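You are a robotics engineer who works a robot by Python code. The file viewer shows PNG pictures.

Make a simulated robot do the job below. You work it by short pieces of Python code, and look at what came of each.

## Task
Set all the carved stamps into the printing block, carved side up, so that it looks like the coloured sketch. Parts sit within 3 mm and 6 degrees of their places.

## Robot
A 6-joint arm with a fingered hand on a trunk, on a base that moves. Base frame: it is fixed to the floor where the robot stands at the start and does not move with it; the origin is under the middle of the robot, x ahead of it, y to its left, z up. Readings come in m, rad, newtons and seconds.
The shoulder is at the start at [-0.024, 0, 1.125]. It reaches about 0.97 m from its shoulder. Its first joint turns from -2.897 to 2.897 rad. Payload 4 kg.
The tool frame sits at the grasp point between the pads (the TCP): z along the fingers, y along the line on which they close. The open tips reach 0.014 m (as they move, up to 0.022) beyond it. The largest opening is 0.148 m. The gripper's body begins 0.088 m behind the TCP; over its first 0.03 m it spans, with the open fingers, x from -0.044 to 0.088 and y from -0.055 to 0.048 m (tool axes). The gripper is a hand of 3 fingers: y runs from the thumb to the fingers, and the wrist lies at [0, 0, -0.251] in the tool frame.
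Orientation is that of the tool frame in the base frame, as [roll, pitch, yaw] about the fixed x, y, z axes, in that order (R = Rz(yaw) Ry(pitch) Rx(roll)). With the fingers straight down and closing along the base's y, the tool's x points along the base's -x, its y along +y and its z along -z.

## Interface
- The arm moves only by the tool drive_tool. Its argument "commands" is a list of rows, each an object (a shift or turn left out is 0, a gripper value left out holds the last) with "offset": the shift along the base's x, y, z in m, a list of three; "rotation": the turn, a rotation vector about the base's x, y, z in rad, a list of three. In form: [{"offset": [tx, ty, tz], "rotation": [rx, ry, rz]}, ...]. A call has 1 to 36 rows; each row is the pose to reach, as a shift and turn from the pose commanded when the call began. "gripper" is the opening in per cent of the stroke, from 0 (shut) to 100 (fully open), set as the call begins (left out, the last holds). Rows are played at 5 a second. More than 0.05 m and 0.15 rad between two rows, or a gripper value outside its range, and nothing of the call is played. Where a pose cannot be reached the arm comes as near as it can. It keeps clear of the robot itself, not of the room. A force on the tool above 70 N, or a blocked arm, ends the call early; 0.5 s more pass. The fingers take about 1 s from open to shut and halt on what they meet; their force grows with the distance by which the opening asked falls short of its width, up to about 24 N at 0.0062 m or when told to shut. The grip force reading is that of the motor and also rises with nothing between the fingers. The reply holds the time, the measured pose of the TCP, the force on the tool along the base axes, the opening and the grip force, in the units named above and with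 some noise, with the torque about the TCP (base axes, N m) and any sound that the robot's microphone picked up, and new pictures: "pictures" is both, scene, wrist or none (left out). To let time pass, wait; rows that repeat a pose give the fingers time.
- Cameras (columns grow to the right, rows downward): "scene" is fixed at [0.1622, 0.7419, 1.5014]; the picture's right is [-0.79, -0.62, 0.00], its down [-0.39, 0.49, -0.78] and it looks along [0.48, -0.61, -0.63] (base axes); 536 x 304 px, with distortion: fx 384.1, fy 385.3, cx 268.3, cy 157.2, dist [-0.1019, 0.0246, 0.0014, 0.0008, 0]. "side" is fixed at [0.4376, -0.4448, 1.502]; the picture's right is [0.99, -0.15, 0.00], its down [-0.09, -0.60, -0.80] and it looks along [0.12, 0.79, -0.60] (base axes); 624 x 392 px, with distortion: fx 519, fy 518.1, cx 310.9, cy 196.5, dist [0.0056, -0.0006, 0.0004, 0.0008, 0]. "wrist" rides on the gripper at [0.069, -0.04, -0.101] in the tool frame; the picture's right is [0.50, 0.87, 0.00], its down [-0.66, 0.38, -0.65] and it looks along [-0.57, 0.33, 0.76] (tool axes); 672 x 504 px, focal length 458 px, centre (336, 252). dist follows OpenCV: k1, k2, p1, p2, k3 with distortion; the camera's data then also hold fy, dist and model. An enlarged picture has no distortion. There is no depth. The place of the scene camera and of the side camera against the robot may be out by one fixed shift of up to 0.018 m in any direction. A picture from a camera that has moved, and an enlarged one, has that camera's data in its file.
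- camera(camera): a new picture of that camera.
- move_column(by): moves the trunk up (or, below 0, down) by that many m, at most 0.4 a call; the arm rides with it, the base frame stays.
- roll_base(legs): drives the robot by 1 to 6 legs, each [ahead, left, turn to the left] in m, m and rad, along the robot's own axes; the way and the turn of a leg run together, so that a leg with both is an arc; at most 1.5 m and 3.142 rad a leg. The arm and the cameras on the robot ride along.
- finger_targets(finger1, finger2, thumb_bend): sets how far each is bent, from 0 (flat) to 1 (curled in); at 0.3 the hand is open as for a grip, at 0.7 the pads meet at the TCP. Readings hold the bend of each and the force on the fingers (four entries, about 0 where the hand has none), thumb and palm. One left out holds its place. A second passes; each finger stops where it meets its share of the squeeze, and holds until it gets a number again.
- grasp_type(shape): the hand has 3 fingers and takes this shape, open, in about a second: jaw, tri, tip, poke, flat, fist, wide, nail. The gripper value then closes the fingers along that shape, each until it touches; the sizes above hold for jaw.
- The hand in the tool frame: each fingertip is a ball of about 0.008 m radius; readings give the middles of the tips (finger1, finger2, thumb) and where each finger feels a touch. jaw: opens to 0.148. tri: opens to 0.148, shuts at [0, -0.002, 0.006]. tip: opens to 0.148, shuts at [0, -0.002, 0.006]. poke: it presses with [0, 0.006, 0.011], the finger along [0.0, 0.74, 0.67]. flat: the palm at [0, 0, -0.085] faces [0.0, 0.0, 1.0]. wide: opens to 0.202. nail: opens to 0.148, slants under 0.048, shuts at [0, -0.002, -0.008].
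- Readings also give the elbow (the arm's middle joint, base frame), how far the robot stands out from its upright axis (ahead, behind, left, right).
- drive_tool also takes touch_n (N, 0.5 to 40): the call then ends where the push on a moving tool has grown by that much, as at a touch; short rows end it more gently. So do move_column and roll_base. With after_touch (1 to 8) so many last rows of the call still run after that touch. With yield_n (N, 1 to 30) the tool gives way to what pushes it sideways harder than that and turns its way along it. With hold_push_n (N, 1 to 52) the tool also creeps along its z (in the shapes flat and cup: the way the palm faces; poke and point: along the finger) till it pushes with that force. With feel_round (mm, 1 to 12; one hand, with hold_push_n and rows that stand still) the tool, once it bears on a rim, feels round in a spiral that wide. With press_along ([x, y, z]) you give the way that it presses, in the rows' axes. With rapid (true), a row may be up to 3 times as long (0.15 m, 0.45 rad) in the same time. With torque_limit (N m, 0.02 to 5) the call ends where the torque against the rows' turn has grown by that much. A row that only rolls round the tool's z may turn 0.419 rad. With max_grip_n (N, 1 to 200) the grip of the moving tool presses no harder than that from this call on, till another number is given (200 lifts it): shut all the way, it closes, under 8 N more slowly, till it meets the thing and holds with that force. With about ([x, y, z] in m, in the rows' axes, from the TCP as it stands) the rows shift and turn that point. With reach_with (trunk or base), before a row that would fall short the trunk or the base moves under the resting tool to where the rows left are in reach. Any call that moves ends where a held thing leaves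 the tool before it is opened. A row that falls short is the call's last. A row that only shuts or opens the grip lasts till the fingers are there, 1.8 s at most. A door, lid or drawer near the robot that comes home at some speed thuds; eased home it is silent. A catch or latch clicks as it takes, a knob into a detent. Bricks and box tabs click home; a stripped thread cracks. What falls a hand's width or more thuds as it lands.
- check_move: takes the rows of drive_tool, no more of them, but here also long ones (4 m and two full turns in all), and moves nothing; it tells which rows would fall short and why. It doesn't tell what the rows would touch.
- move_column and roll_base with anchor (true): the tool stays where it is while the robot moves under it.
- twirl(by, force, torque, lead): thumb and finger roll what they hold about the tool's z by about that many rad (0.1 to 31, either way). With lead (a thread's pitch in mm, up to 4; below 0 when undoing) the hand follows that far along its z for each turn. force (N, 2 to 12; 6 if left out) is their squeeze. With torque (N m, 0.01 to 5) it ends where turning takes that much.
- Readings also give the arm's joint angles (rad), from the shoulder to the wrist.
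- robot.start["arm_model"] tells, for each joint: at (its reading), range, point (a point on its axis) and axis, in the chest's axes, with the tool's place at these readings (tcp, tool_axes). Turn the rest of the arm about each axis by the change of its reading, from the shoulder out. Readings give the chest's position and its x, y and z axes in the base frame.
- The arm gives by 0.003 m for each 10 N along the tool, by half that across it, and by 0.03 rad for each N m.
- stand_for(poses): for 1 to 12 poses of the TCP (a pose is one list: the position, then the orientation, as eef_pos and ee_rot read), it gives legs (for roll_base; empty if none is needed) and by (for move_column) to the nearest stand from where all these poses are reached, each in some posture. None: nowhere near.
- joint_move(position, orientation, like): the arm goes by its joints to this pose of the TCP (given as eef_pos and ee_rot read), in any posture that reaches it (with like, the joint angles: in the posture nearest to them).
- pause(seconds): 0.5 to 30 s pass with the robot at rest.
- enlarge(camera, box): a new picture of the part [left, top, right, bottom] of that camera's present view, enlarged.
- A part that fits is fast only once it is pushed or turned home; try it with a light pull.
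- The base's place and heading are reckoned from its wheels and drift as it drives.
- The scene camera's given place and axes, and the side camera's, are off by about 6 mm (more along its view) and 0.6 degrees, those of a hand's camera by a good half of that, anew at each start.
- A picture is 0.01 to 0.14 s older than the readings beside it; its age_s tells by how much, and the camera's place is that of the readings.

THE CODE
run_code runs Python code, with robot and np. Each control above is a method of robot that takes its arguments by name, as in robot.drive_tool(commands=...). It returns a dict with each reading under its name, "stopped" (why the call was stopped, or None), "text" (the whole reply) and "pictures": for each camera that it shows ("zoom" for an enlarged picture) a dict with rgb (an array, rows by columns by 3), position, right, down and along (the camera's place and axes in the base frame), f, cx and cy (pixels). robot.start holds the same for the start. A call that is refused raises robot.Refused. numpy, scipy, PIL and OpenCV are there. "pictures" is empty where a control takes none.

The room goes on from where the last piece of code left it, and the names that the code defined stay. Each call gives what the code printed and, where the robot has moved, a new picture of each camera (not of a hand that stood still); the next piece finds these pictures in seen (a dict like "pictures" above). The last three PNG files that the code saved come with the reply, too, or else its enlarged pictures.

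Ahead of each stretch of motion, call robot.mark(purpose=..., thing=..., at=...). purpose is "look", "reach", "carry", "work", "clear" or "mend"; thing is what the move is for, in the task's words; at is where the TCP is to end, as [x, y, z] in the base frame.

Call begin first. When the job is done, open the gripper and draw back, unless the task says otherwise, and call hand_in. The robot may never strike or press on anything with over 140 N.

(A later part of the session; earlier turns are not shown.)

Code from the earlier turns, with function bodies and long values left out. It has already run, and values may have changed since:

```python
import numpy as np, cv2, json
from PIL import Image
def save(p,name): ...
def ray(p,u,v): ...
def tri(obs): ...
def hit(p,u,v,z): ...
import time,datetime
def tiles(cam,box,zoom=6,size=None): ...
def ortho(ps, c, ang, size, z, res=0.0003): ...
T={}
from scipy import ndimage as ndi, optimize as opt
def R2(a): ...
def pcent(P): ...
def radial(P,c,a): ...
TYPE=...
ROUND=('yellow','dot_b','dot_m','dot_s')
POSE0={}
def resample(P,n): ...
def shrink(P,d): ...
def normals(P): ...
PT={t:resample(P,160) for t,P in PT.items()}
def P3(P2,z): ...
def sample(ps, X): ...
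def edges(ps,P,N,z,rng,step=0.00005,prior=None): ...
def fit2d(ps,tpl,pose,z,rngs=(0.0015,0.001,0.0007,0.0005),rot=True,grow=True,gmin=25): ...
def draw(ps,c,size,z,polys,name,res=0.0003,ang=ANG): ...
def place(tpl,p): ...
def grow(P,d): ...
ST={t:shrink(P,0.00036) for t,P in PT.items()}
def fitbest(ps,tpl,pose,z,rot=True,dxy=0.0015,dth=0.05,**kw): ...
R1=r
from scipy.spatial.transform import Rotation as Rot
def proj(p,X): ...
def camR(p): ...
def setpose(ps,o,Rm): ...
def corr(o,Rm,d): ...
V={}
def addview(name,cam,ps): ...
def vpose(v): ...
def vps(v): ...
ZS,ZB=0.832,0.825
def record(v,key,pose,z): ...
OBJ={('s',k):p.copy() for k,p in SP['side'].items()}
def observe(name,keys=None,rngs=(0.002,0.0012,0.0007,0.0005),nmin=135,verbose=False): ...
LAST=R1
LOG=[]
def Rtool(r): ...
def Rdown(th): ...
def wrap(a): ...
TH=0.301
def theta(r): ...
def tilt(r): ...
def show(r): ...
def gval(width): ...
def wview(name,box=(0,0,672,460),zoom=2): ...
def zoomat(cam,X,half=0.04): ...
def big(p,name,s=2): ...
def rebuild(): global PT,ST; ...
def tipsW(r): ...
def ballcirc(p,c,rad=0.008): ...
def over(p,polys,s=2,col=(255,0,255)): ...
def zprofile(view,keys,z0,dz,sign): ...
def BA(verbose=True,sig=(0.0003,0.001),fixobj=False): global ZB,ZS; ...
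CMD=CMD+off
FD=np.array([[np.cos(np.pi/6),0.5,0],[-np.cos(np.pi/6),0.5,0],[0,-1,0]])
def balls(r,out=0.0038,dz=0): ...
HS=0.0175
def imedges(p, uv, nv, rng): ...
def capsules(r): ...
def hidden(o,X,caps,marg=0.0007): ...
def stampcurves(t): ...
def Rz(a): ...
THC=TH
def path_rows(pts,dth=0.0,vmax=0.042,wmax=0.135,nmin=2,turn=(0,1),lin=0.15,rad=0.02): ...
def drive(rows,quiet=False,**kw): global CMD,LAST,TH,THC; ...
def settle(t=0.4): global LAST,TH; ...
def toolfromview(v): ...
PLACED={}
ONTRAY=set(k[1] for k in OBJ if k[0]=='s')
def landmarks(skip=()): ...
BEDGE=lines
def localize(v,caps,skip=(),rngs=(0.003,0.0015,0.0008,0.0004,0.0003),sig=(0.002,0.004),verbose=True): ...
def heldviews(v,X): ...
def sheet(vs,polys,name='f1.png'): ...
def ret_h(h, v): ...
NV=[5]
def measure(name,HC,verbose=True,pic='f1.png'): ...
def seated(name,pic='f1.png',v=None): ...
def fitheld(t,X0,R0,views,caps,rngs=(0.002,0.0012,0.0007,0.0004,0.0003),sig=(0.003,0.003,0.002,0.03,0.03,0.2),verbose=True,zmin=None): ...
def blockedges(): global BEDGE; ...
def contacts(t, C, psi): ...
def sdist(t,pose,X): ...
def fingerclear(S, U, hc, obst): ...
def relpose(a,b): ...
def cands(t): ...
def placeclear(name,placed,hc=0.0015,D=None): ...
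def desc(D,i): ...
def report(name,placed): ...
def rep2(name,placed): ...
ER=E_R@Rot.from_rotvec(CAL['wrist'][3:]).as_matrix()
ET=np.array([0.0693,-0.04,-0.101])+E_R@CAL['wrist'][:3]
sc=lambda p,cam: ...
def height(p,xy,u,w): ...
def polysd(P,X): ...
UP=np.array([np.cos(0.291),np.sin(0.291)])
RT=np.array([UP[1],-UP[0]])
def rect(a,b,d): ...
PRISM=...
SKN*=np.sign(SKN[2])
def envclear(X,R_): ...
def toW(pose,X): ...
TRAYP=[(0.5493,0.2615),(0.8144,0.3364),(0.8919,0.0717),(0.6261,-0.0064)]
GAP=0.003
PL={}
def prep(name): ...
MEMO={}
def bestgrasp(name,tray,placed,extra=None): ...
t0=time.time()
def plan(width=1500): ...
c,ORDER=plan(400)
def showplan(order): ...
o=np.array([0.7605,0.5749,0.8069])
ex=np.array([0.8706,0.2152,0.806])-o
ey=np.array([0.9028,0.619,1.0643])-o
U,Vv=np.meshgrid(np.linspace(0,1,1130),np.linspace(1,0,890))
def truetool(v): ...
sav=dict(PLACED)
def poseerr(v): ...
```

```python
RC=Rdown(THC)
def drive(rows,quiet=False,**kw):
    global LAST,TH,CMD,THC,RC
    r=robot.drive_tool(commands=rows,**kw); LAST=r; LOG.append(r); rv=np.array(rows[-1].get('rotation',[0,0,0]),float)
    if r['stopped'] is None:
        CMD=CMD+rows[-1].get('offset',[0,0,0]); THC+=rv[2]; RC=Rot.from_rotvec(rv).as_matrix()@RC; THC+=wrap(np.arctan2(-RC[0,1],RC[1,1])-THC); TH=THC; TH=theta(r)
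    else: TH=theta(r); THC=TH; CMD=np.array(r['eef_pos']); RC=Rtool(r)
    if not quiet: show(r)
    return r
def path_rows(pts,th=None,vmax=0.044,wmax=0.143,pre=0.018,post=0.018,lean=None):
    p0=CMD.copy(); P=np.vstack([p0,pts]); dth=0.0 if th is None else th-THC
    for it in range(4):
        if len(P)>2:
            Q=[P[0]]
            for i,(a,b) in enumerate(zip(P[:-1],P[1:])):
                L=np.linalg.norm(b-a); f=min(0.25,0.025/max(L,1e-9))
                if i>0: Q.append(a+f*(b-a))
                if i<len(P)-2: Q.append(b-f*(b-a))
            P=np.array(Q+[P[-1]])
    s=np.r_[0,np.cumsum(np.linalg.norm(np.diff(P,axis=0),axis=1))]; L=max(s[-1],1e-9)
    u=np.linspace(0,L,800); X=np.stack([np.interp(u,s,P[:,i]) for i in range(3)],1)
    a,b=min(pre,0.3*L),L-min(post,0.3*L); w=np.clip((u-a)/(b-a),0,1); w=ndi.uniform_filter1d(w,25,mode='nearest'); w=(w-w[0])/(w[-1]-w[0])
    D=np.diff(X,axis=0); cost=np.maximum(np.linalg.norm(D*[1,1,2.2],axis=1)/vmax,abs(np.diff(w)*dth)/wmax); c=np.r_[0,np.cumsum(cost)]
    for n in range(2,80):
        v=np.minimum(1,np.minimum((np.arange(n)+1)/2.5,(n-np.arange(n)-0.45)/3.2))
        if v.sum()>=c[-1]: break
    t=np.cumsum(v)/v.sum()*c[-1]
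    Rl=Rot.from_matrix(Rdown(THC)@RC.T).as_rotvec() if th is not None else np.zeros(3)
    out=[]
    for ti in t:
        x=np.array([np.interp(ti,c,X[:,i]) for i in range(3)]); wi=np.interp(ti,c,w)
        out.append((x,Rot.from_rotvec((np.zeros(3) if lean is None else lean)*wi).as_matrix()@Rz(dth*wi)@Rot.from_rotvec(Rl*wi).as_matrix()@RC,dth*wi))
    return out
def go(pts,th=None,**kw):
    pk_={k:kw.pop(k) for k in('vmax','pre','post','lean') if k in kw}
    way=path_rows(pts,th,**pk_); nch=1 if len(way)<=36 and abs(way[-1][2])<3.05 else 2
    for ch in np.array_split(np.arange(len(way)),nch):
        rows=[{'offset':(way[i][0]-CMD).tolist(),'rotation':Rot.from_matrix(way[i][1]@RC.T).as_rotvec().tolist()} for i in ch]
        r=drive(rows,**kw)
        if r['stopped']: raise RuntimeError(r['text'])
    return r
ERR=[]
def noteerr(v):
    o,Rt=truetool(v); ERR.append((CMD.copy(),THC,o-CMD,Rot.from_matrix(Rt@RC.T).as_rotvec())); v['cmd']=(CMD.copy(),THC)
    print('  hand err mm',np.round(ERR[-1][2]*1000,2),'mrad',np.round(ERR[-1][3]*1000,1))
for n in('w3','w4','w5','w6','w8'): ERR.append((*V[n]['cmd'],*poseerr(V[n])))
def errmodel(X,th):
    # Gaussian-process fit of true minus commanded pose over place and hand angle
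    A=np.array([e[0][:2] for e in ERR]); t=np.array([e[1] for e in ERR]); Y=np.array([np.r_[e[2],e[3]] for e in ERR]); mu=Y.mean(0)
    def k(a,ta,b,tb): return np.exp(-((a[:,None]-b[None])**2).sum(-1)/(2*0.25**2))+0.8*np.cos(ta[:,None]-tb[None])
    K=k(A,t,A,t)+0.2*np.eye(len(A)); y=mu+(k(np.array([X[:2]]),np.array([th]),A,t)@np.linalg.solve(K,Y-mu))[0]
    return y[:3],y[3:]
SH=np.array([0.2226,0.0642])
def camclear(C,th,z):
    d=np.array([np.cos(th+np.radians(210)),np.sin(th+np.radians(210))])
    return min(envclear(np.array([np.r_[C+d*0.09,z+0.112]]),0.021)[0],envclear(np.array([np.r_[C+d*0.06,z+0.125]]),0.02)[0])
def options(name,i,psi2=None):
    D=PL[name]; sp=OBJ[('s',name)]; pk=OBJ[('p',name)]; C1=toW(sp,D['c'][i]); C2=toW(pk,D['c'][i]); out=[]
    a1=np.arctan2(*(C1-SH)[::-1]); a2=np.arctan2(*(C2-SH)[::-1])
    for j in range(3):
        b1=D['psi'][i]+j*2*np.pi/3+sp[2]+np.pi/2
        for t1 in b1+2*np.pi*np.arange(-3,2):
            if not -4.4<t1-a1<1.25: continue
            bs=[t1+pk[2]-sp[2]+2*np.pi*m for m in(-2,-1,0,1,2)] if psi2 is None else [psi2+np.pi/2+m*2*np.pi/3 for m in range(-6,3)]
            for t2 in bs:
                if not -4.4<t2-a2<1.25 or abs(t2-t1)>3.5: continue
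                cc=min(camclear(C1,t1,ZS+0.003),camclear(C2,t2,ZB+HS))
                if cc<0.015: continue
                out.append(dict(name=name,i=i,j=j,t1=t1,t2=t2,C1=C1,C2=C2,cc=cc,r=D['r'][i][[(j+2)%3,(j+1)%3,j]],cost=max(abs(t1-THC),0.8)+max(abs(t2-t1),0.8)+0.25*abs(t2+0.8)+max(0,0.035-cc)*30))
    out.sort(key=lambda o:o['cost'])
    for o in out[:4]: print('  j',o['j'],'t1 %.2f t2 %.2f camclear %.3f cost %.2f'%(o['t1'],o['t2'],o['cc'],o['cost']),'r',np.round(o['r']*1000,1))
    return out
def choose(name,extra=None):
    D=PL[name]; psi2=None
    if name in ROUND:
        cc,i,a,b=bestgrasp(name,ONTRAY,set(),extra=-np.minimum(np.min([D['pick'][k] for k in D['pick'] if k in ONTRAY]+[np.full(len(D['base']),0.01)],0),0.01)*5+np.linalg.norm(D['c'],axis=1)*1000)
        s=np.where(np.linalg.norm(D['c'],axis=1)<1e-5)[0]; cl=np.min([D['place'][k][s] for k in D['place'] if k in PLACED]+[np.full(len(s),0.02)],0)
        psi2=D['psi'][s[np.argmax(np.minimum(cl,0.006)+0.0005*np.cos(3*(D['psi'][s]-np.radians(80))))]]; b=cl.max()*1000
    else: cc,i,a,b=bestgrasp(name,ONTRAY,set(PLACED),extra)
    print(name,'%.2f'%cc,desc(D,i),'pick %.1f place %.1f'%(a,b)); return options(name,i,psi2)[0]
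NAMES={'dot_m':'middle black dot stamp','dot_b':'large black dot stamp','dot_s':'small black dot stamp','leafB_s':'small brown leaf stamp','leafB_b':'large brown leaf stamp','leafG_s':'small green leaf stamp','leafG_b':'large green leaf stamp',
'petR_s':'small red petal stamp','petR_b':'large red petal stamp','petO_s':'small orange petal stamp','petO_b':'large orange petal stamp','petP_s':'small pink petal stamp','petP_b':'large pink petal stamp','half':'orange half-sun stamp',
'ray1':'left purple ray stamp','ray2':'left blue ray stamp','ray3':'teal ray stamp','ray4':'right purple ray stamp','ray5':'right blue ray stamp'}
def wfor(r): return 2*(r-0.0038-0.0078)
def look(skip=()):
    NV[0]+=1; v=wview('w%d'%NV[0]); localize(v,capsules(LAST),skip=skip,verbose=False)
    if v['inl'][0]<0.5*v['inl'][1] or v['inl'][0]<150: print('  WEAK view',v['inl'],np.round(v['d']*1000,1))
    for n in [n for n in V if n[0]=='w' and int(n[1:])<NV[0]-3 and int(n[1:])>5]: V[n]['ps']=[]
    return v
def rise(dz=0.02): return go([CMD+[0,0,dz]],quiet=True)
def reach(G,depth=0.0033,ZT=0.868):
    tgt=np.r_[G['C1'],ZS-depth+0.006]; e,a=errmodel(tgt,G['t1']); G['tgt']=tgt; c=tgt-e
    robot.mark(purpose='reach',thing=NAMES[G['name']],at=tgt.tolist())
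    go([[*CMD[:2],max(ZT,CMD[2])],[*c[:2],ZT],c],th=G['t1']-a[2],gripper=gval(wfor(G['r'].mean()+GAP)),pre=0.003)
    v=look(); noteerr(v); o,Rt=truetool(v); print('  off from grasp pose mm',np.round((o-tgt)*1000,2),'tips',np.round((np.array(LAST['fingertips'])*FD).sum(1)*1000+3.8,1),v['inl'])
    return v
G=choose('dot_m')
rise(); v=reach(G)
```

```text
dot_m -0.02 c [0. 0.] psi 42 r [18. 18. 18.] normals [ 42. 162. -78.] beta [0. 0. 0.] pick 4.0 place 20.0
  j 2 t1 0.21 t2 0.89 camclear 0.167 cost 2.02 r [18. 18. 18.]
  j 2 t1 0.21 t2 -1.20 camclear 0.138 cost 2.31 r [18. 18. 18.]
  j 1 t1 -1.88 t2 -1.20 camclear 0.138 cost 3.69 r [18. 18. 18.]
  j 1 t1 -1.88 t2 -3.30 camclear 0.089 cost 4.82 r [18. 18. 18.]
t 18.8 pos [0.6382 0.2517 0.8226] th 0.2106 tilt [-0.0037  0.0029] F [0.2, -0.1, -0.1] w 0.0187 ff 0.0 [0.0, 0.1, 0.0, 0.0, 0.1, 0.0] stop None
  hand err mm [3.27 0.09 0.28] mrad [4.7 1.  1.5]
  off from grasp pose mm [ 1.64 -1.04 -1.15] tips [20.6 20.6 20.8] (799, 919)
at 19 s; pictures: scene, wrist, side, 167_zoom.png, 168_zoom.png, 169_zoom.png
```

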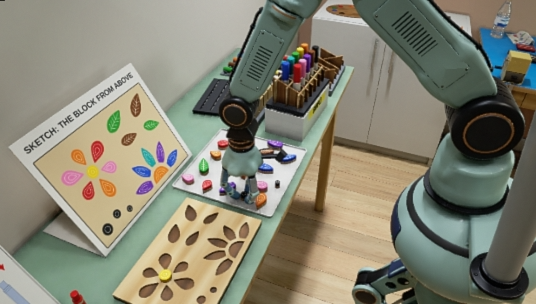

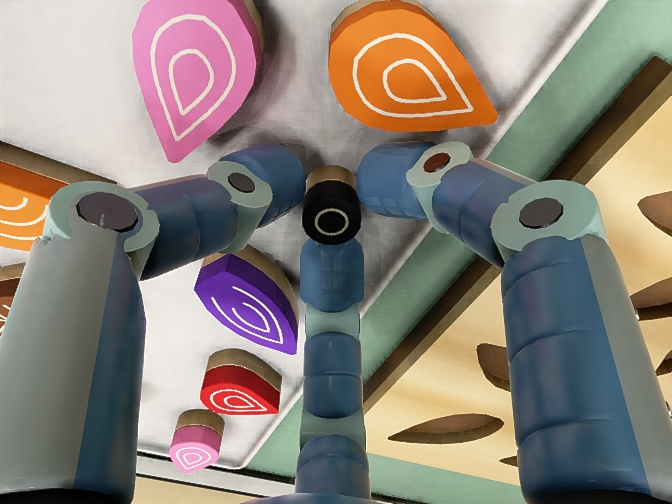

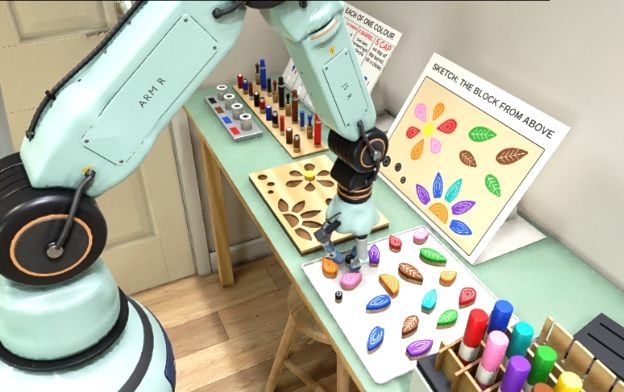

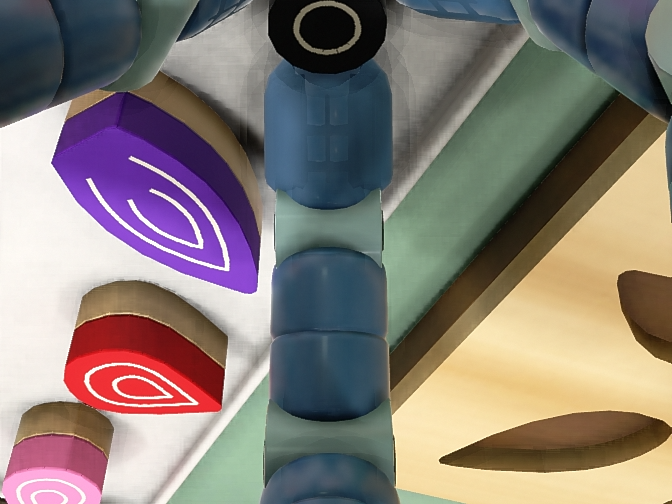

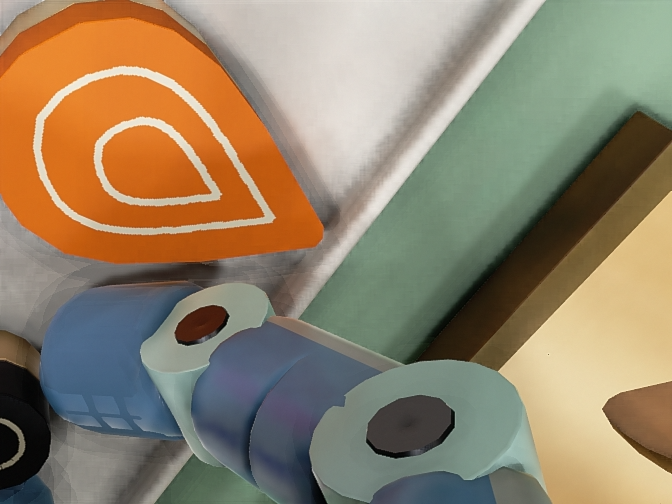

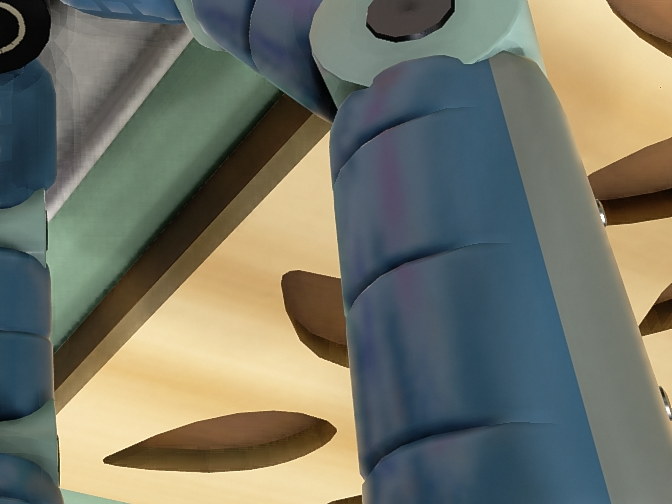

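```python
def inhand(G,v=None,pic='f1.png'):
    name=G['name']; v=v or look(skip=(name,)); noteerr(v); sp=OBJ[('s',name)]; o,Rt=truetool(v)
    X0=np.r_[sp[:2]+(o[:2]-G['C1'])*0.9,ZS+0.0004]; vs=heldviews(v,X0); caps=capsules(LAST); best=None
    for dx,dy,da in[(0,0,0),(1,0,0),(-1,0,0),(0,1,0),(0,-1,0),(0,0,1),(0,0,-1)]:
        h=fitheld(TYPE[name],X0+np.array([dx,dy,0])*0.0015,Rz(sp[2]+da*0.07),vs,caps,verbose=False,zmin=0)
        if best is None or h['nin']>best['nin']: best=h
        if best['frac']>0.66: break
    h=best; h['HC']=ret_h(h,v); h['v']=v; G['HC']=h['HC']; G['HT']=dict(X=(h['X']-o)@Rt,R=Rt.T@h['R'])
    print('  in hand: moved mm',np.round((h['X']-np.r_[sp[:2],ZS])*1000,2),'yaw %.2f'%np.degrees(wrap(np.arctan2(h['R'][1,0],h['R'][0,0])-sp[2])),'tilt',np.round(np.degrees(h['R'][:2,2]),2),'tool',np.round(G['HT']['X']*1000,2),h['inl'])
    if pic: sheet(vs,[h['Xw'][:160:4]],pic)
    return h
def close(G,n=7):
    r=drive([{'offset':[0,0,0]}],gripper=0,max_grip_n=n); print('  tips',np.round((np.array(r['fingertips'])*FD).sum(1)*1000+3.8,1),'z',np.round(np.array(r['fingertips'])[:,2]*1000,1))
    ff=np.array(r['finger forces'])[[0,1,4]]; assert ff.min()>1.5,ff
    return inhand(G)
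def carry(G,gap=0.003,ZT=0.868):
    name=G['name']; pk=OBJ[('p',name)]; HT=G['HT']; th=G['t2']
    if name not in ROUND:
        Rs=Rdown(th)@HT['R']; th=th-wrap(np.arctan2(Rs[1,0],Rs[0,0])-pk[2])
    Rt=Rdown(th); Rs=Rt@HT['R']; tgt=np.r_[pk[:2],ZB+gap]+Rs[:,2]*HS-Rt@HT['X']; e,a=errmodel(tgt,th); c=tgt-e
    robot.mark(purpose='carry',thing=NAMES[name],at=(tgt-[0,0,gap+0.002]).tolist())
    ONTRAY.discard(name)
    go([[*CMD[:2],ZT],[*c[:2],ZT+0.004],c],th=th-a[2]); print('  tips',np.round((np.array(LAST['fingertips'])*FD).sum(1)*1000+3.8,1),'z',np.round(np.array(LAST['fingertips'])[:,2]*1000,1))
    h=meas(G); noteerr(h['v']); return h
def meas(G,pic='f1.png'):
    name=G['name']; v=look(skip=(name,)); o,Rm=vpose(v); HC=G['HC']; Xh=o+Rm@HC['X']; vs=heldviews(v,Xh); t=TYPE[name]; caps=capsules(LAST)
    h=fitheld(t,Xh,Rm@HC['R'],vs,caps,verbose=False,rngs=(0.0012,0.0007,0.0004,0.0003))
    if h['frac']<0.6:
        for dz in(0,0.0015,-0.0015):
            h2=fitheld(t,Xh+[0,0,dz],Rm@HC['R'],vs,caps,verbose=False,rngs=(0.003,0.002,0.0012,0.0007,0.0004,0.0003),sig=(0.003,0.003,0.003,0.06,0.06,0.2))
            if h2['nin']>h['nin']: h=h2
    pk=OBJ[('p',name)]; h['off']=h['X']-h['R'][:,2]*HS-np.r_[pk[:2],ZB]; h['dyaw']=0.0 if t in ROUND else wrap(np.arctan2(h['R'][1,0],h['R'][0,0])-pk[2]); h['v']=v; h['HC']=ret_h(h,v); h['vs']=vs
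    h['zr']=(h['Xw'][320:,2].min()-ZB,h['Xw'][320:,2].max()-ZB); h['tool']=truetool(v)[0]
    print('  OFF mm',np.round(h['off']*1000,2),'dyaw %.2f'%np.degrees(h['dyaw']),'tilt',np.round(np.degrees(h['R'][:2,2]),2),'zrange',np.round(np.array(h['zr'])*1000,1),'slip',np.round(Rm@(h['HC']['X']-HC['X'])*1000,2),h['inl'],v['inl'],'tool-cmd',np.round((h['tool']-CMD)*1000,2))
    G['HC']=h['HC']
    if pic: sheet(vs,[h['Xw'][:160:4],h['Xw'][320::4],P3(place(PT[t],pk),ZB)[::4]],pic)
    return h
h=close(G); assert h['frac']>0.45
h=carry(G)
```

```text
t 19.9 pos [0.6382 0.2518 0.8228] th 0.2106 tilt [-0.0037  0.0029] F [-0.3, -0.2, -0.1] w 0.014 ff 7.3 [6.1, 6.2, 0.0, 0.0, 6.4, 0.0] stop None
  tips [18.  18.8 18.2] z [4.4 6.1 5.3]
  hand err mm [3.3  0.12 0.48] mrad [5.1 0.2 1.6]
  in hand: moved mm [ 1.43 -1.1   0.63] yaw -0.00 tilt [0.33 0.74] tool [ 0.25 -0.05  1.12] ['185/214', '139/157', '144/196']
t 22.9 pos [0.517  0.5184 0.8388] th 0.8906 tilt [-0.0023 -0.002 ] F [-0.9, 0.3, 1.0] w 0.0139 ff 7.3 [5.8, 6.1, 0.0, 0.1, 5.8, 0.0] stop None
  tips [18.  18.8 17.7] z [4.4 6.1 6.4]
  OFF mm [-0.74 -1.92  2.1 ] dyaw 0.00 tilt [0.75 0.46] zrange [2.  2.2] slip [ 0.28 -0.21  0.22] ['179/214', '195/231', '197/231'] (603, 675) tool-cmd [-0.05 -1.55  0.97]
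  hand err mm [-0.05 -1.55  0.97] mrad [ 1.9  0.6 -0.6]
at 23 s; pictures: scene, wrist, side, f1.png
```

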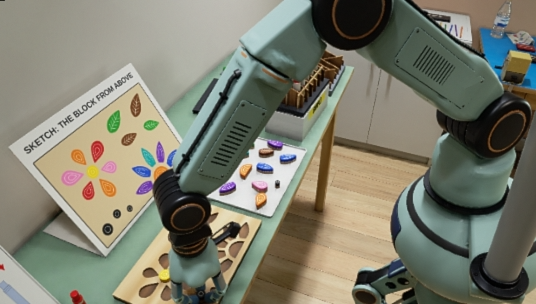

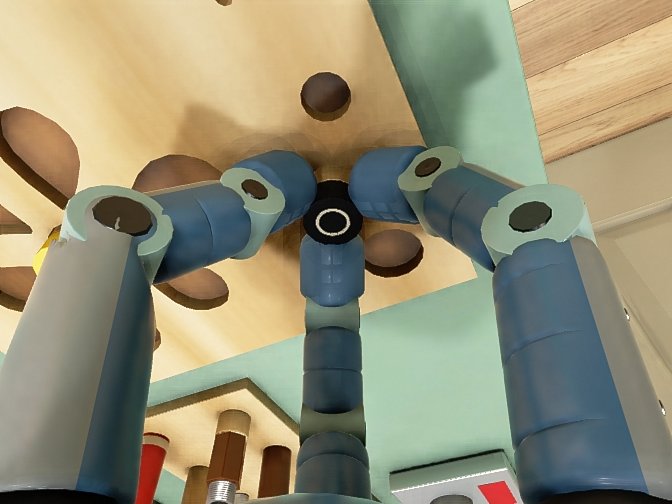

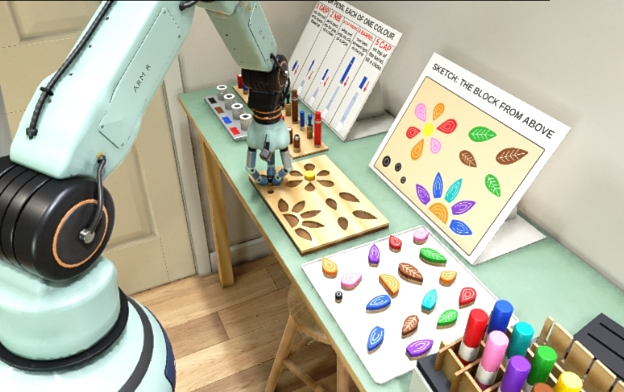

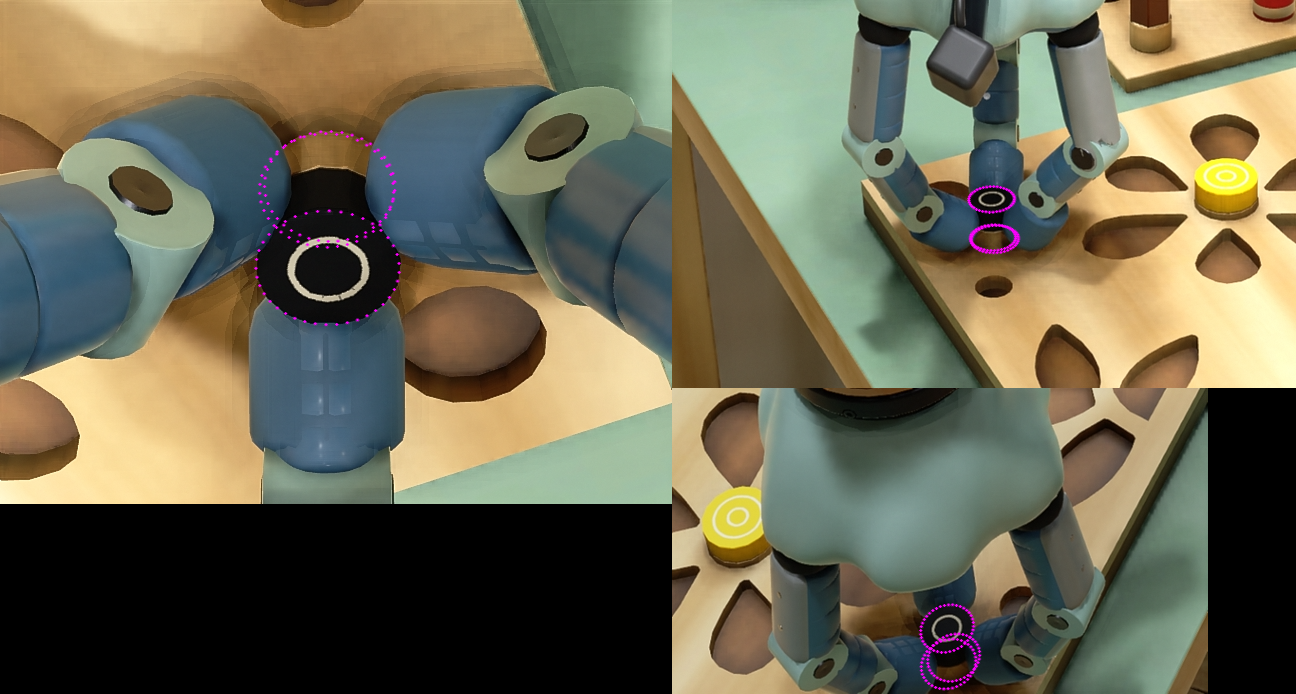

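```python
def trim(G,h,zb,gain=1.0,level=False,n=3,first=1.0,**kw):
    # bring the stamp's bottom centre over the pocket, to height zb over the block's top
    rv=np.array([0,0,-h['dyaw']*gain])
    if level: rv=rv+np.cross(h['R'][:,2],[0,0,1.0])
    B=h['X']-h['R'][:,2]*HS; arm=h['tool']-B
    d=np.r_[-h['off'][:2]*gain,0]+(Rot.from_rotvec(rv).apply(arm)-arm); dz=zb-h['off'][2]
    rows=[{'offset':(d*min(1,first*(i+1))+[0,0,dz*min(1,(i+1)/max(n-1,1))]).tolist(),'rotation':(rv*min(1,first*(i+1))).tolist()} for i in range(n)]
    r=drive(rows,**kw); return meas(G)
def fiterr(G,h):
    # largest overhang of the stamp's bottom outline, mm of lateral error along the normals
    t=TYPE[G['name']]; N=normals(ST[t]); pk=OBJ[('p',G['name'])]; P=ST[t]@R2(h['dyaw']).T+h['off'][:2]@R2(pk[2])
    return ((P-ST[t])*N).sum(1).max()*1000
h=trim(G,h,0.0009); print(fiterr(G,h))
```

```text
t 23.5 pos [0.5177 0.5198 0.8381] th 0.8906 tilt [-0.0011 -0.0004] F [0.3, -0.3, -0.6] w 0.0139 ff 7.2 [6.0, 6.1, 0.0, 0.0, 5.8, 0.0] stop None
  OFF mm [0.87 0.71 1.73] dyaw 0.00 tilt [0.89 0.49] zrange [1.6 1.9] slip [-0.02  0.08 -0.23] ['197/214', '171/226', '201/232'] (638, 682) tool-cmd [ 0.88 -0.91  2.03]
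1.1197273898047355
at 24 s; pictures: scene, wrist, side, f1.png
```

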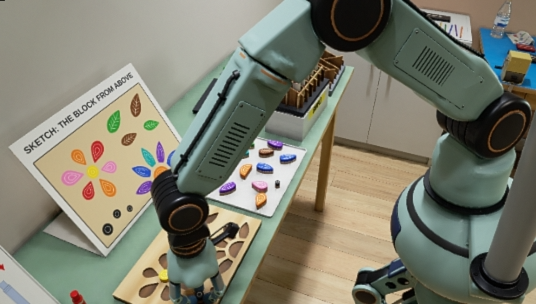

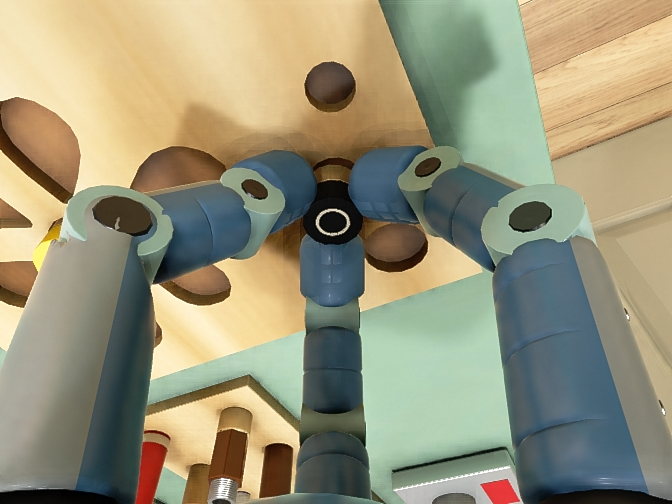

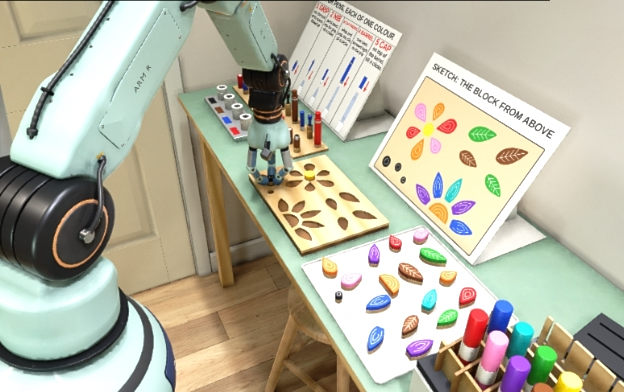

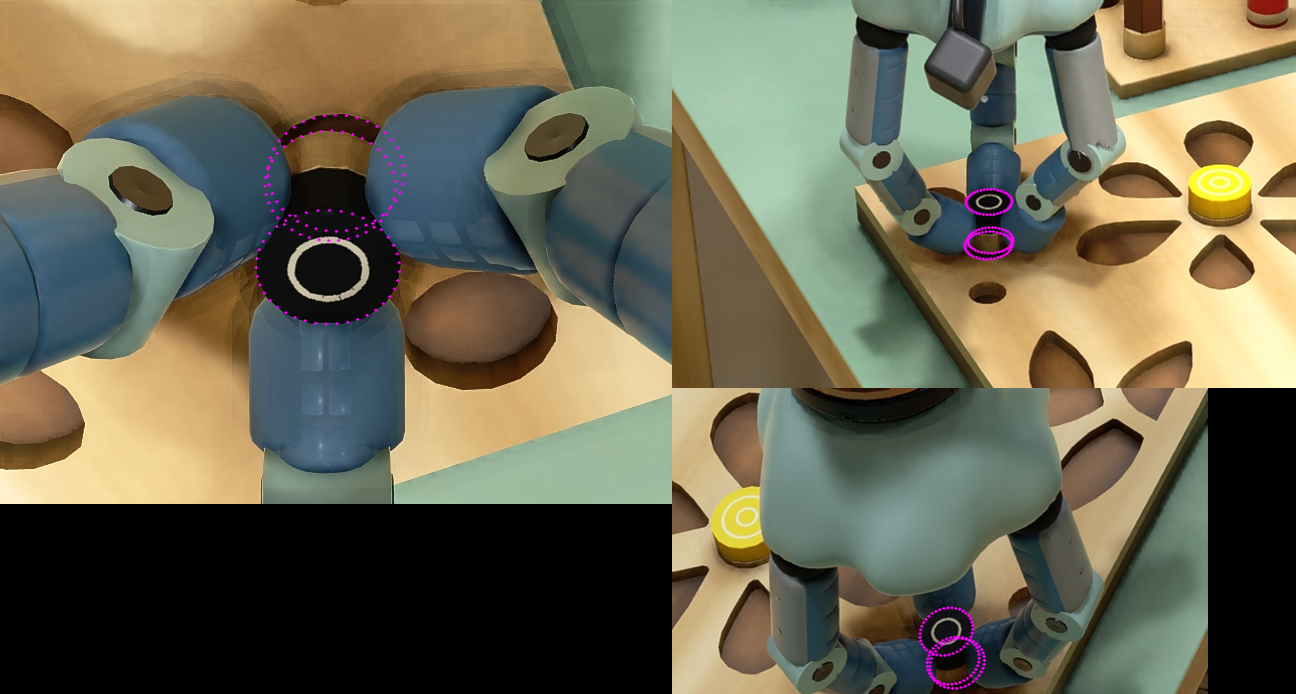

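```python
AM=robot.start['arm_model']; JI=[0,1,3,4,5,6]
CHP=np.array([0.1943,0.0554,1.129]); CHR=np.array([[0.9469,0.2932,-0.1322],[-0.2958,0.9553,0.0],[0.1263,0.0391,0.9912]]).T
TA=np.array(AM['tool_axes']).T; TA=Rot.from_matrix(TA).as_matrix(); CHR=Rot.from_matrix(CHR).as_matrix()
def fk(q):
    p=np.array(AM['tcp'],float); Rm=TA.copy()
    for j,qi in list(zip(JI,q))[::-1]:
        ax=np.array(AM['axis'][j]); ax=ax/np.linalg.norm(ax); Q=Rot.from_rotvec(ax*(qi-AM['at'][j])).as_matrix(); o=np.array(AM['point'][j]); p=o+Q@(p-o); Rm=Q@Rm
    return CHP+CHR@p,CHR@Rm
def jac(q):
    p,Rm=fk(q); return np.stack([np.r_[(lambda a:(a[0]-p,Rot.from_matrix(a[1]@Rm.T).as_rotvec()))(fk(q+1e-6*e))]/1e-6 for e in np.eye(6)],1)
def ik(p,Rm,q):
    q=np.array(q,float)
    for it in range(8):
        a,B=fk(q); q=q+np.linalg.solve(jac(q),np.r_[p-a,Rot.from_matrix(Rm@B.T).as_rotvec()])
    return q
h['v']['cmd']=(CMD.copy(),THC)
prev=None
for n,v in V.items():
    if 'cmd' in v and n!='w1':
        q0=np.array(v['r']['joint angles'])[JI]; qc=ik(v['cmd'][0],Rdown(v['cmd'][1]),q0); qt=ik(*truetool(v),q0)
        print(n,'dcmd',np.round((qc-prev)*1000,1) if prev is not None else '','| true-cmd',np.round((qt-qc)*1000,1),'| read-cmd',np.round((q0-qc)*1000,1)); prev=qc
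```

```text
w2 dcmd  | true-cmd [ 0.8 -2.7  0.9  6.  -0.1 -6.3] | read-cmd [-1.  -2.3  4.9  1.6 -1.8 -0.1]
w3 dcmd [ -10.6  143.   -16.    13.2 -127.1   -4. ] | true-cmd [-2.8 -1.4 -7.7 -2.9  8.8  5.8] | read-cmd [-2.4 -0.3 -4.1 -1.7  4.3  2.9]
w4 dcmd [  6.3 -10.6   7.9   2.4   2.9  -8.6] | true-cmd [-1.3 -0.4 -5.   2.4  5.  -0.8] | read-cmd [-1.7  2.3 -1.  -0.1 -0.5  2.4]
w5 dcmd [-703.4  321.1 -810.4 -159.5  511.9  225.7] | true-cmd [ 1.7 -5.1  3.8  6.2 -2.3 -4.3] | read-cmd [ 1.7 -3.8  4.4  5.5 -2.5 -3.2]
w6 dcmd [ 2.9  8.6 -6.2  0.2 -2.6 -2.8] | true-cmd [ 2.5 -4.5  1.5  6.9 -0.9 -5.4] | read-cmd [ 2.8 -3.4  1.6  7.3 -1.8 -4.4]
w7 dcmd [-0.4  0.4  1.8 -0.3 -2.1  0.8] | true-cmd [ 2.4 -5.4  4.5  5.9 -3.4 -4.5] | read-cmd [ 1.2 -3.8  5.8  5.6 -4.7 -5.2]
w8 dcmd [ 0.4  6.3 -1.2 -0.5 -5.1  0.3] | true-cmd [ 1.8 -4.6  1.2  6.7 -0.5 -4.6] | read-cmd [ 0.8 -3.1  1.   6.   0.4 -3.5]
w9 dcmd [-0.  0. -0.  0.  0.  0.] | true-cmd [ 1.1 -4.1  0.4  6.7 -0.4 -4. ] | read-cmd [ 0.8 -3.1  1.   6.  -1.6 -3.5]
w10 dcmd [ 452.2 -260.7  610.5   61.2 -372.4  206. ] | true-cmd [  5.3   3.   -9.7  13.7   5.4 -19.4] | read-cmd [  4.6   4.6  -7.5  10.9   4.8 -15.5]
w11 dcmd [ 0.  0.  0. -0. -0.  0.] | true-cmd [  5.3   2.3  -9.   13.7   4.5 -19.5] | read-cmd [  4.6   4.6  -7.5  10.9   2.8 -15.5]
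w12 dcmd [-569.6  136.6 -329.4 -101.1  226.8  -39.1] | true-cmd [ 2.  -5.   7.1  2.2 -3.6 -3. ] | read-cmd [ 1.2 -3.   7.9  1.9 -4.  -2.4]
w13 dcmd [-0.6  6.1 -8.8  0.4  2.7  0. ] | true-cmd [ 2.4 -5.2  3.   2.2  0.8 -3.2] | read-cmd [ 1.8 -4.1  2.7  3.5  0.3 -4.4]
at 24 s; pictures: none, as the robot has not moved
```

```python
STEPS=[]
def step(G,h,d,rv=(0,0,0),prof=(0.33,0.67,1.0),zprof=None,**kw):
    d=np.array(d,float); rv=np.array(rv,float); q0=np.array(LAST['joint angles'])[JI]; qa=ik(CMD,RC,q0); qta=ik(*truetool(h['v']),q0)
    r=drive([{'offset':(d*[f,f,g]).tolist(),'rotation':(rv*f).tolist()} for f,g in zip(prof,zprof or prof)],**kw)
    h2=meas(G); qb=ik(CMD,RC,q0); qtb=ik(*truetool(h2['v']),q0)
    print('  asked',np.round(d*1000,2),'got',np.round((h2['tool']-h['tool'])*1000,2),'joints asked',np.round((qb-qa)*1000,1),'got',np.round((qtb-qta)*1000,1),'fit %.2f'%fiterr(G,h2))
    STEPS.append((d,h2['tool']-h['tool'],qb-qa,qtb-qta,prof)); return h2
h=step(G,h,[-0.00045,-0.00035,-0.0003])
```

```text
t 24.6 pos [0.5174 0.5206 0.8366] th 0.8906 tilt [-0.0011 -0.0004] F [1.0, -0.1, 0.6] w 0.014 ff 7.2 [5.9, 6.2, 0.1, 0.0, 6.0, 0.0] stop None
  OFF mm [-0.52  0.96  0.17] dyaw 0.00 tilt [0.62 0.33] zrange [0.1 0.3] slip [-0.07 -0.07  0.07] ['193/213', '173/213', '165/204'] (625, 674) tool-cmd [-0.07 -0.29  0.7 ]
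  asked [-0.45 -0.35 -0.3 ] got [-1.4   0.27 -1.62] joints asked [-0.3 -0.4  2.2 -0.4 -1.8  0.7] got [-2.2  2.1  2.5 -1.5 -4.9  3.8] fit 1.09
at 25 s; pictures: scene, wrist, side, f1.png
```

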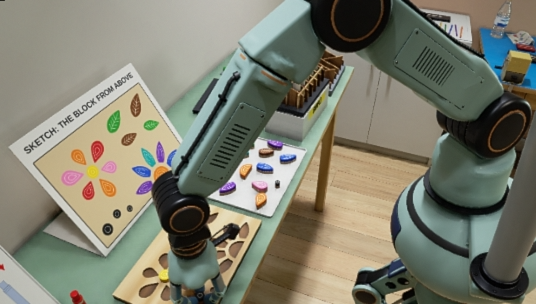

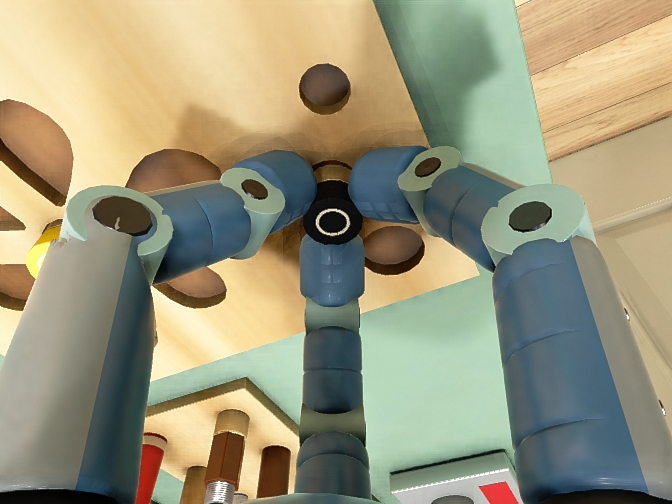

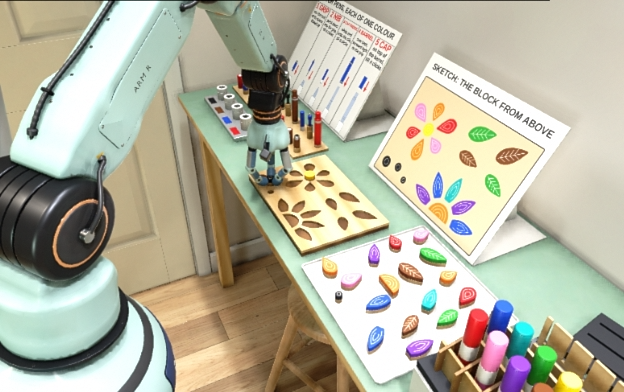

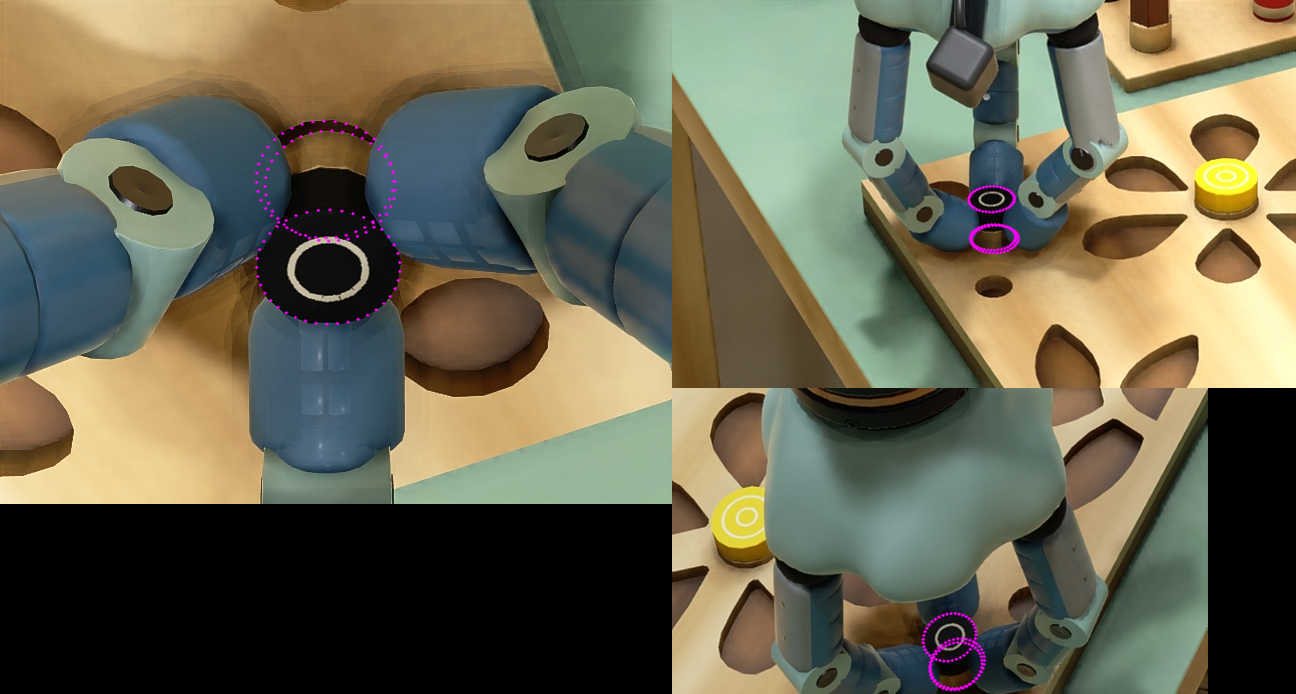

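```python
d=np.r_[-h['off'][:2]*1.3,-0.0024]
h=step(G,h,d,prof=(0.1,0.5,0.9,1.0),zprof=(0.35,0.55,0.75,1.0)); print(LAST['fingertips'],LAST.get('touch'))
```

```text
t 25.6 pos [0.5179 0.5192 0.8336] th 0.8906 tilt [-0.0011 -0.0004] F [-0.4, 0.4, 0.3] w 0.0139 ff 6.9 [6.3, 6.1, 0.1, 0.0, 5.7, 0.1] stop None
  OFF mm [ 0.11 -0.16 -2.37] dyaw 0.00 tilt [0.19 0.07] zrange [-2.4 -2.3] slip [-0.26 -0.2   0.09] ['166/186', '151/194', '164/190'] (611, 650) tool-cmd [ 0.01 -0.05  0.47]
  asked [ 0.67 -1.24 -2.4 ] got [ 0.75 -1.   -2.63] joints asked [ 2.6  3.3  2.1 -0.6 -5.6 -1.7] got [ 2.6  4.5  0.4 -0.2 -4.5 -2. ] fit 0.19
[[0.0129, 0.0078, 0.0039], [-0.0114, 0.0069, 0.0056], [0.0, -0.0139, 0.0064]] [[0.0076, 0.0052, 0.0056], [-0.0064, 0.0045, 0.0055], [0.0, -0.0071, 0.0058]]
at 26 s; pictures: scene, wrist, side, f1.png
```

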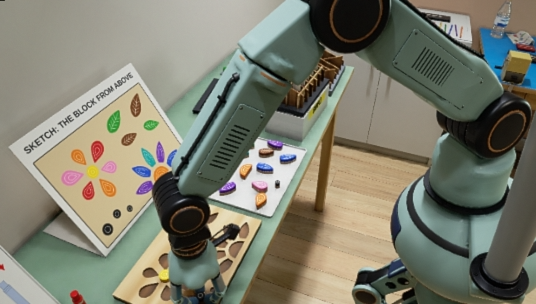

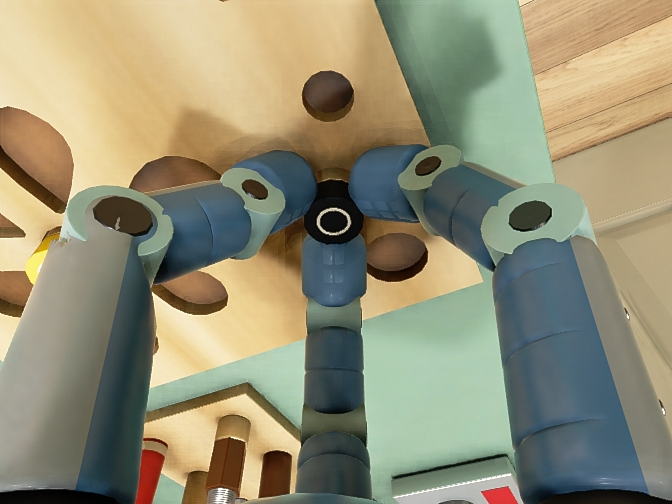

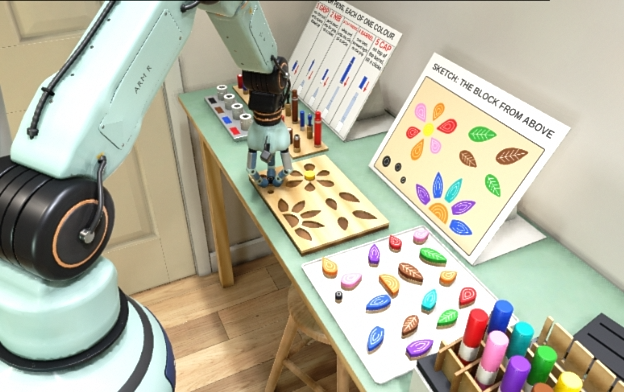

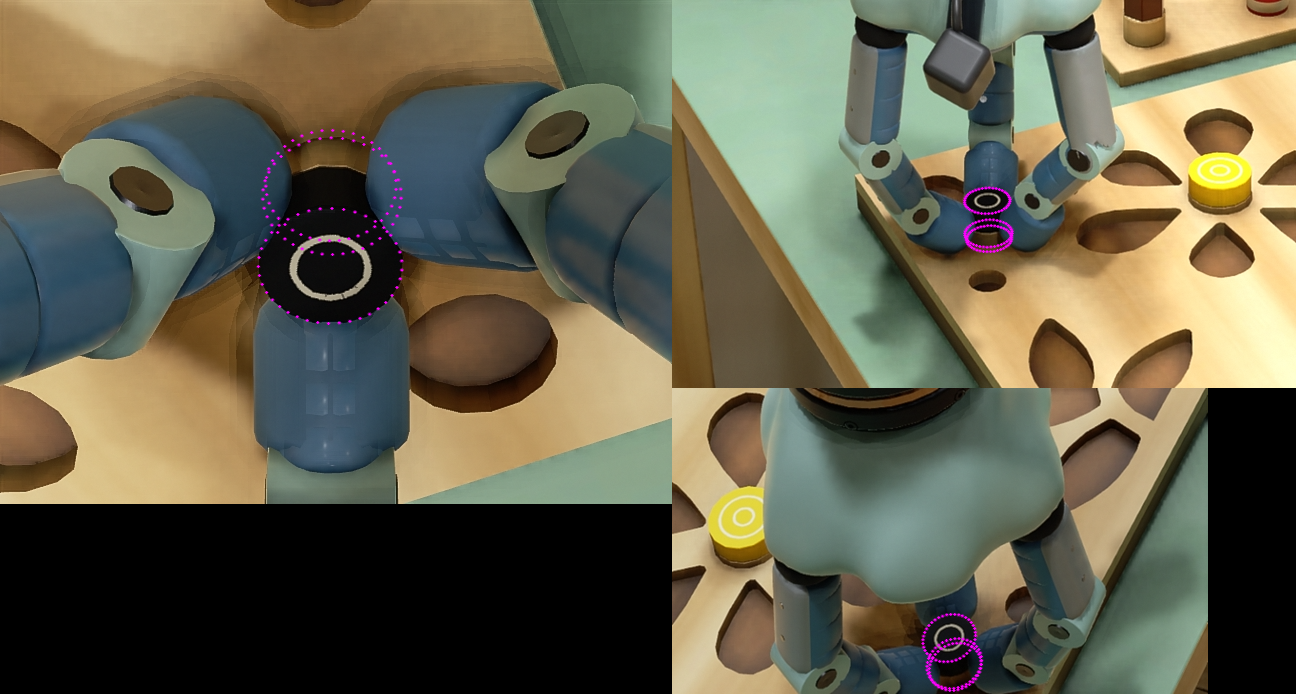

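```python
SEAT=0.012
def seated(name,pic='f1.png',v=None):
    pk=OBJ[('p',name)]; t=TYPE[name]; X=np.r_[pk[:2],ZB+SEAT]; caps=capsules(LAST)
    if v is None: PLACED[name]=None; v=look(skip=(name,))
    vs=heldviews(v,X); best=None
    for dz in (0,0.0015,0.003,0.0045,0.006):
        h=fitheld(t,X+[0,0,dz],Rz(pk[2]),vs,caps,verbose=False,rngs=(0.0012,0.0007,0.0004,0.0003),sig=(0.003,0.003,0.002,0.06,0.06,0.1))
        if best is None or h['nin']>best['nin']: best=h
        if h['frac']>0.66: break
    h=best; yaw=np.arctan2(h['R'][1,0],h['R'][0,0]); dy=0 if t in ROUND else wrap(yaw-pk[2])
    h['ok']=abs(h['X'][2]-X[2])<0.0007 and np.linalg.norm(h['R'][:2,2])<0.03 and h['frac']>0.45
    print(name,'SEATED' if h['ok'] else 'NOT SEATED','top offset mm',np.round((h['X']-X)*1000,2),'dyaw %.2f'%np.degrees(dy),'tilt',np.round(np.degrees(h['R'][:2,2]),2),h['inl'])
    if h['ok']: PLACED[name]=np.r_[h['X'][:2],pk[2]+dy]
    if pic: sheet(vs,[h['Xw'][:160:4]],pic)
    return h
def landmarks(skip=()):
    Xs=[];Ts=[]
    def add(tpl,p,z):
        N=normals(tpl)@R2(p[2]).T; Xs.append(P3(place(tpl,p),z)); Ts.append(P3(np.stack([-N[:,1],N[:,0]],1),0))
    for k,p in OBJ.items():
        if k[0]=='p' and k[1] not in PLACED and k[1] not in skip: add(PT[TYPE[k[1]]],p,ZB)
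        if k[0]=='s' and k[1] in ONTRAY and k[1] not in skip: add(ST[TYPE[k[1]]],p,ZS)
    for k,p in PLACED.items():
        if p is not None and k not in skip: add(ST[TYPE[k]],p,ZB+SEAT)
    for a,b in BEDGE:
        t=np.linspace(0.02,0.98,int(np.linalg.norm(b-a)/0.002)); Xs.append(P3(a+np.outer(t,b-a),ZB)); Ts.append(P3(np.tile((b-a)/np.linalg.norm(b-a),(len(t),1)),0))
    return np.vstack(Xs),np.vstack(Ts)
def release(G,gap=0.0025):
    robot.mark(purpose='clear',thing=NAMES[G['name']],at=(CMD+[0,0,0.02]).tolist())
    drive([{'offset':[0,0,0]}],gripper=gval(wfor(G['r'].mean()+gap))); return seated(G['name'])
hs=release(G); assert hs['ok']
G=choose('dot_b')
rise(); v=reach(G)
```

```text
t 26.7 pos [0.5178 0.5193 0.8337] th 0.8906 tilt [-0.0011 -0.0004] F [0.2, 0.1, 0.8] w 0.0174 ff 0.0 [0.0, 0.0, 0.0, 0.0, 0.1, 0.0] stop None
dot_m SEATED top offset mm [ 0.51 -0.15  0.16] dyaw 0.00 tilt [0.83 0.2 ] ['196/207', '173/187', '175/210']
dot_b 0.18 c [0. 0.] psi 105 r [20.6 20.6 20.6] normals [ 105. -135.  -15.] beta [0. 0. 0.] pick 20.0 place 11.4
  j 1 t1 -0.79 t2 -0.84 camclear 0.086 cost 2.49 r [20.6 20.6 20.6]
  j 1 t1 -0.79 t2 1.26 camclear 0.086 cost 4.23 r [20.6 20.6 20.6]
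  j 1 t1 -0.79 t2 -2.93 camclear 0.069 cost 4.36 r [20.6 20.6 20.6]
  j 0 t1 -2.88 t2 -2.93 camclear 0.069 cost 5.10 r [20.6 20.6 20.6]
t 31.6 pos [0.8459 0.0733 0.8254] th -0.7866 tilt [0.0033 0.0032] F [0.4, -0.3, 5.0] w 0.0246 ff 0.0 [0.1, 0.1, 0.1, 0.0, 3.9, 0.0] stop None
  WEAK view (144, 221) [ 0.2  0.7 -0.4 -0.   2.7 -3.3]
  hand err mm [2.27 0.39 2.37] mrad [ 0.6 -4.6  6.5]
  off from grasp pose mm [-1.   -0.39  1.83] tips [23.4 24.5 23.9] (144, 221)
at 32 s; pictures: scene, wrist, side, f1.png
```

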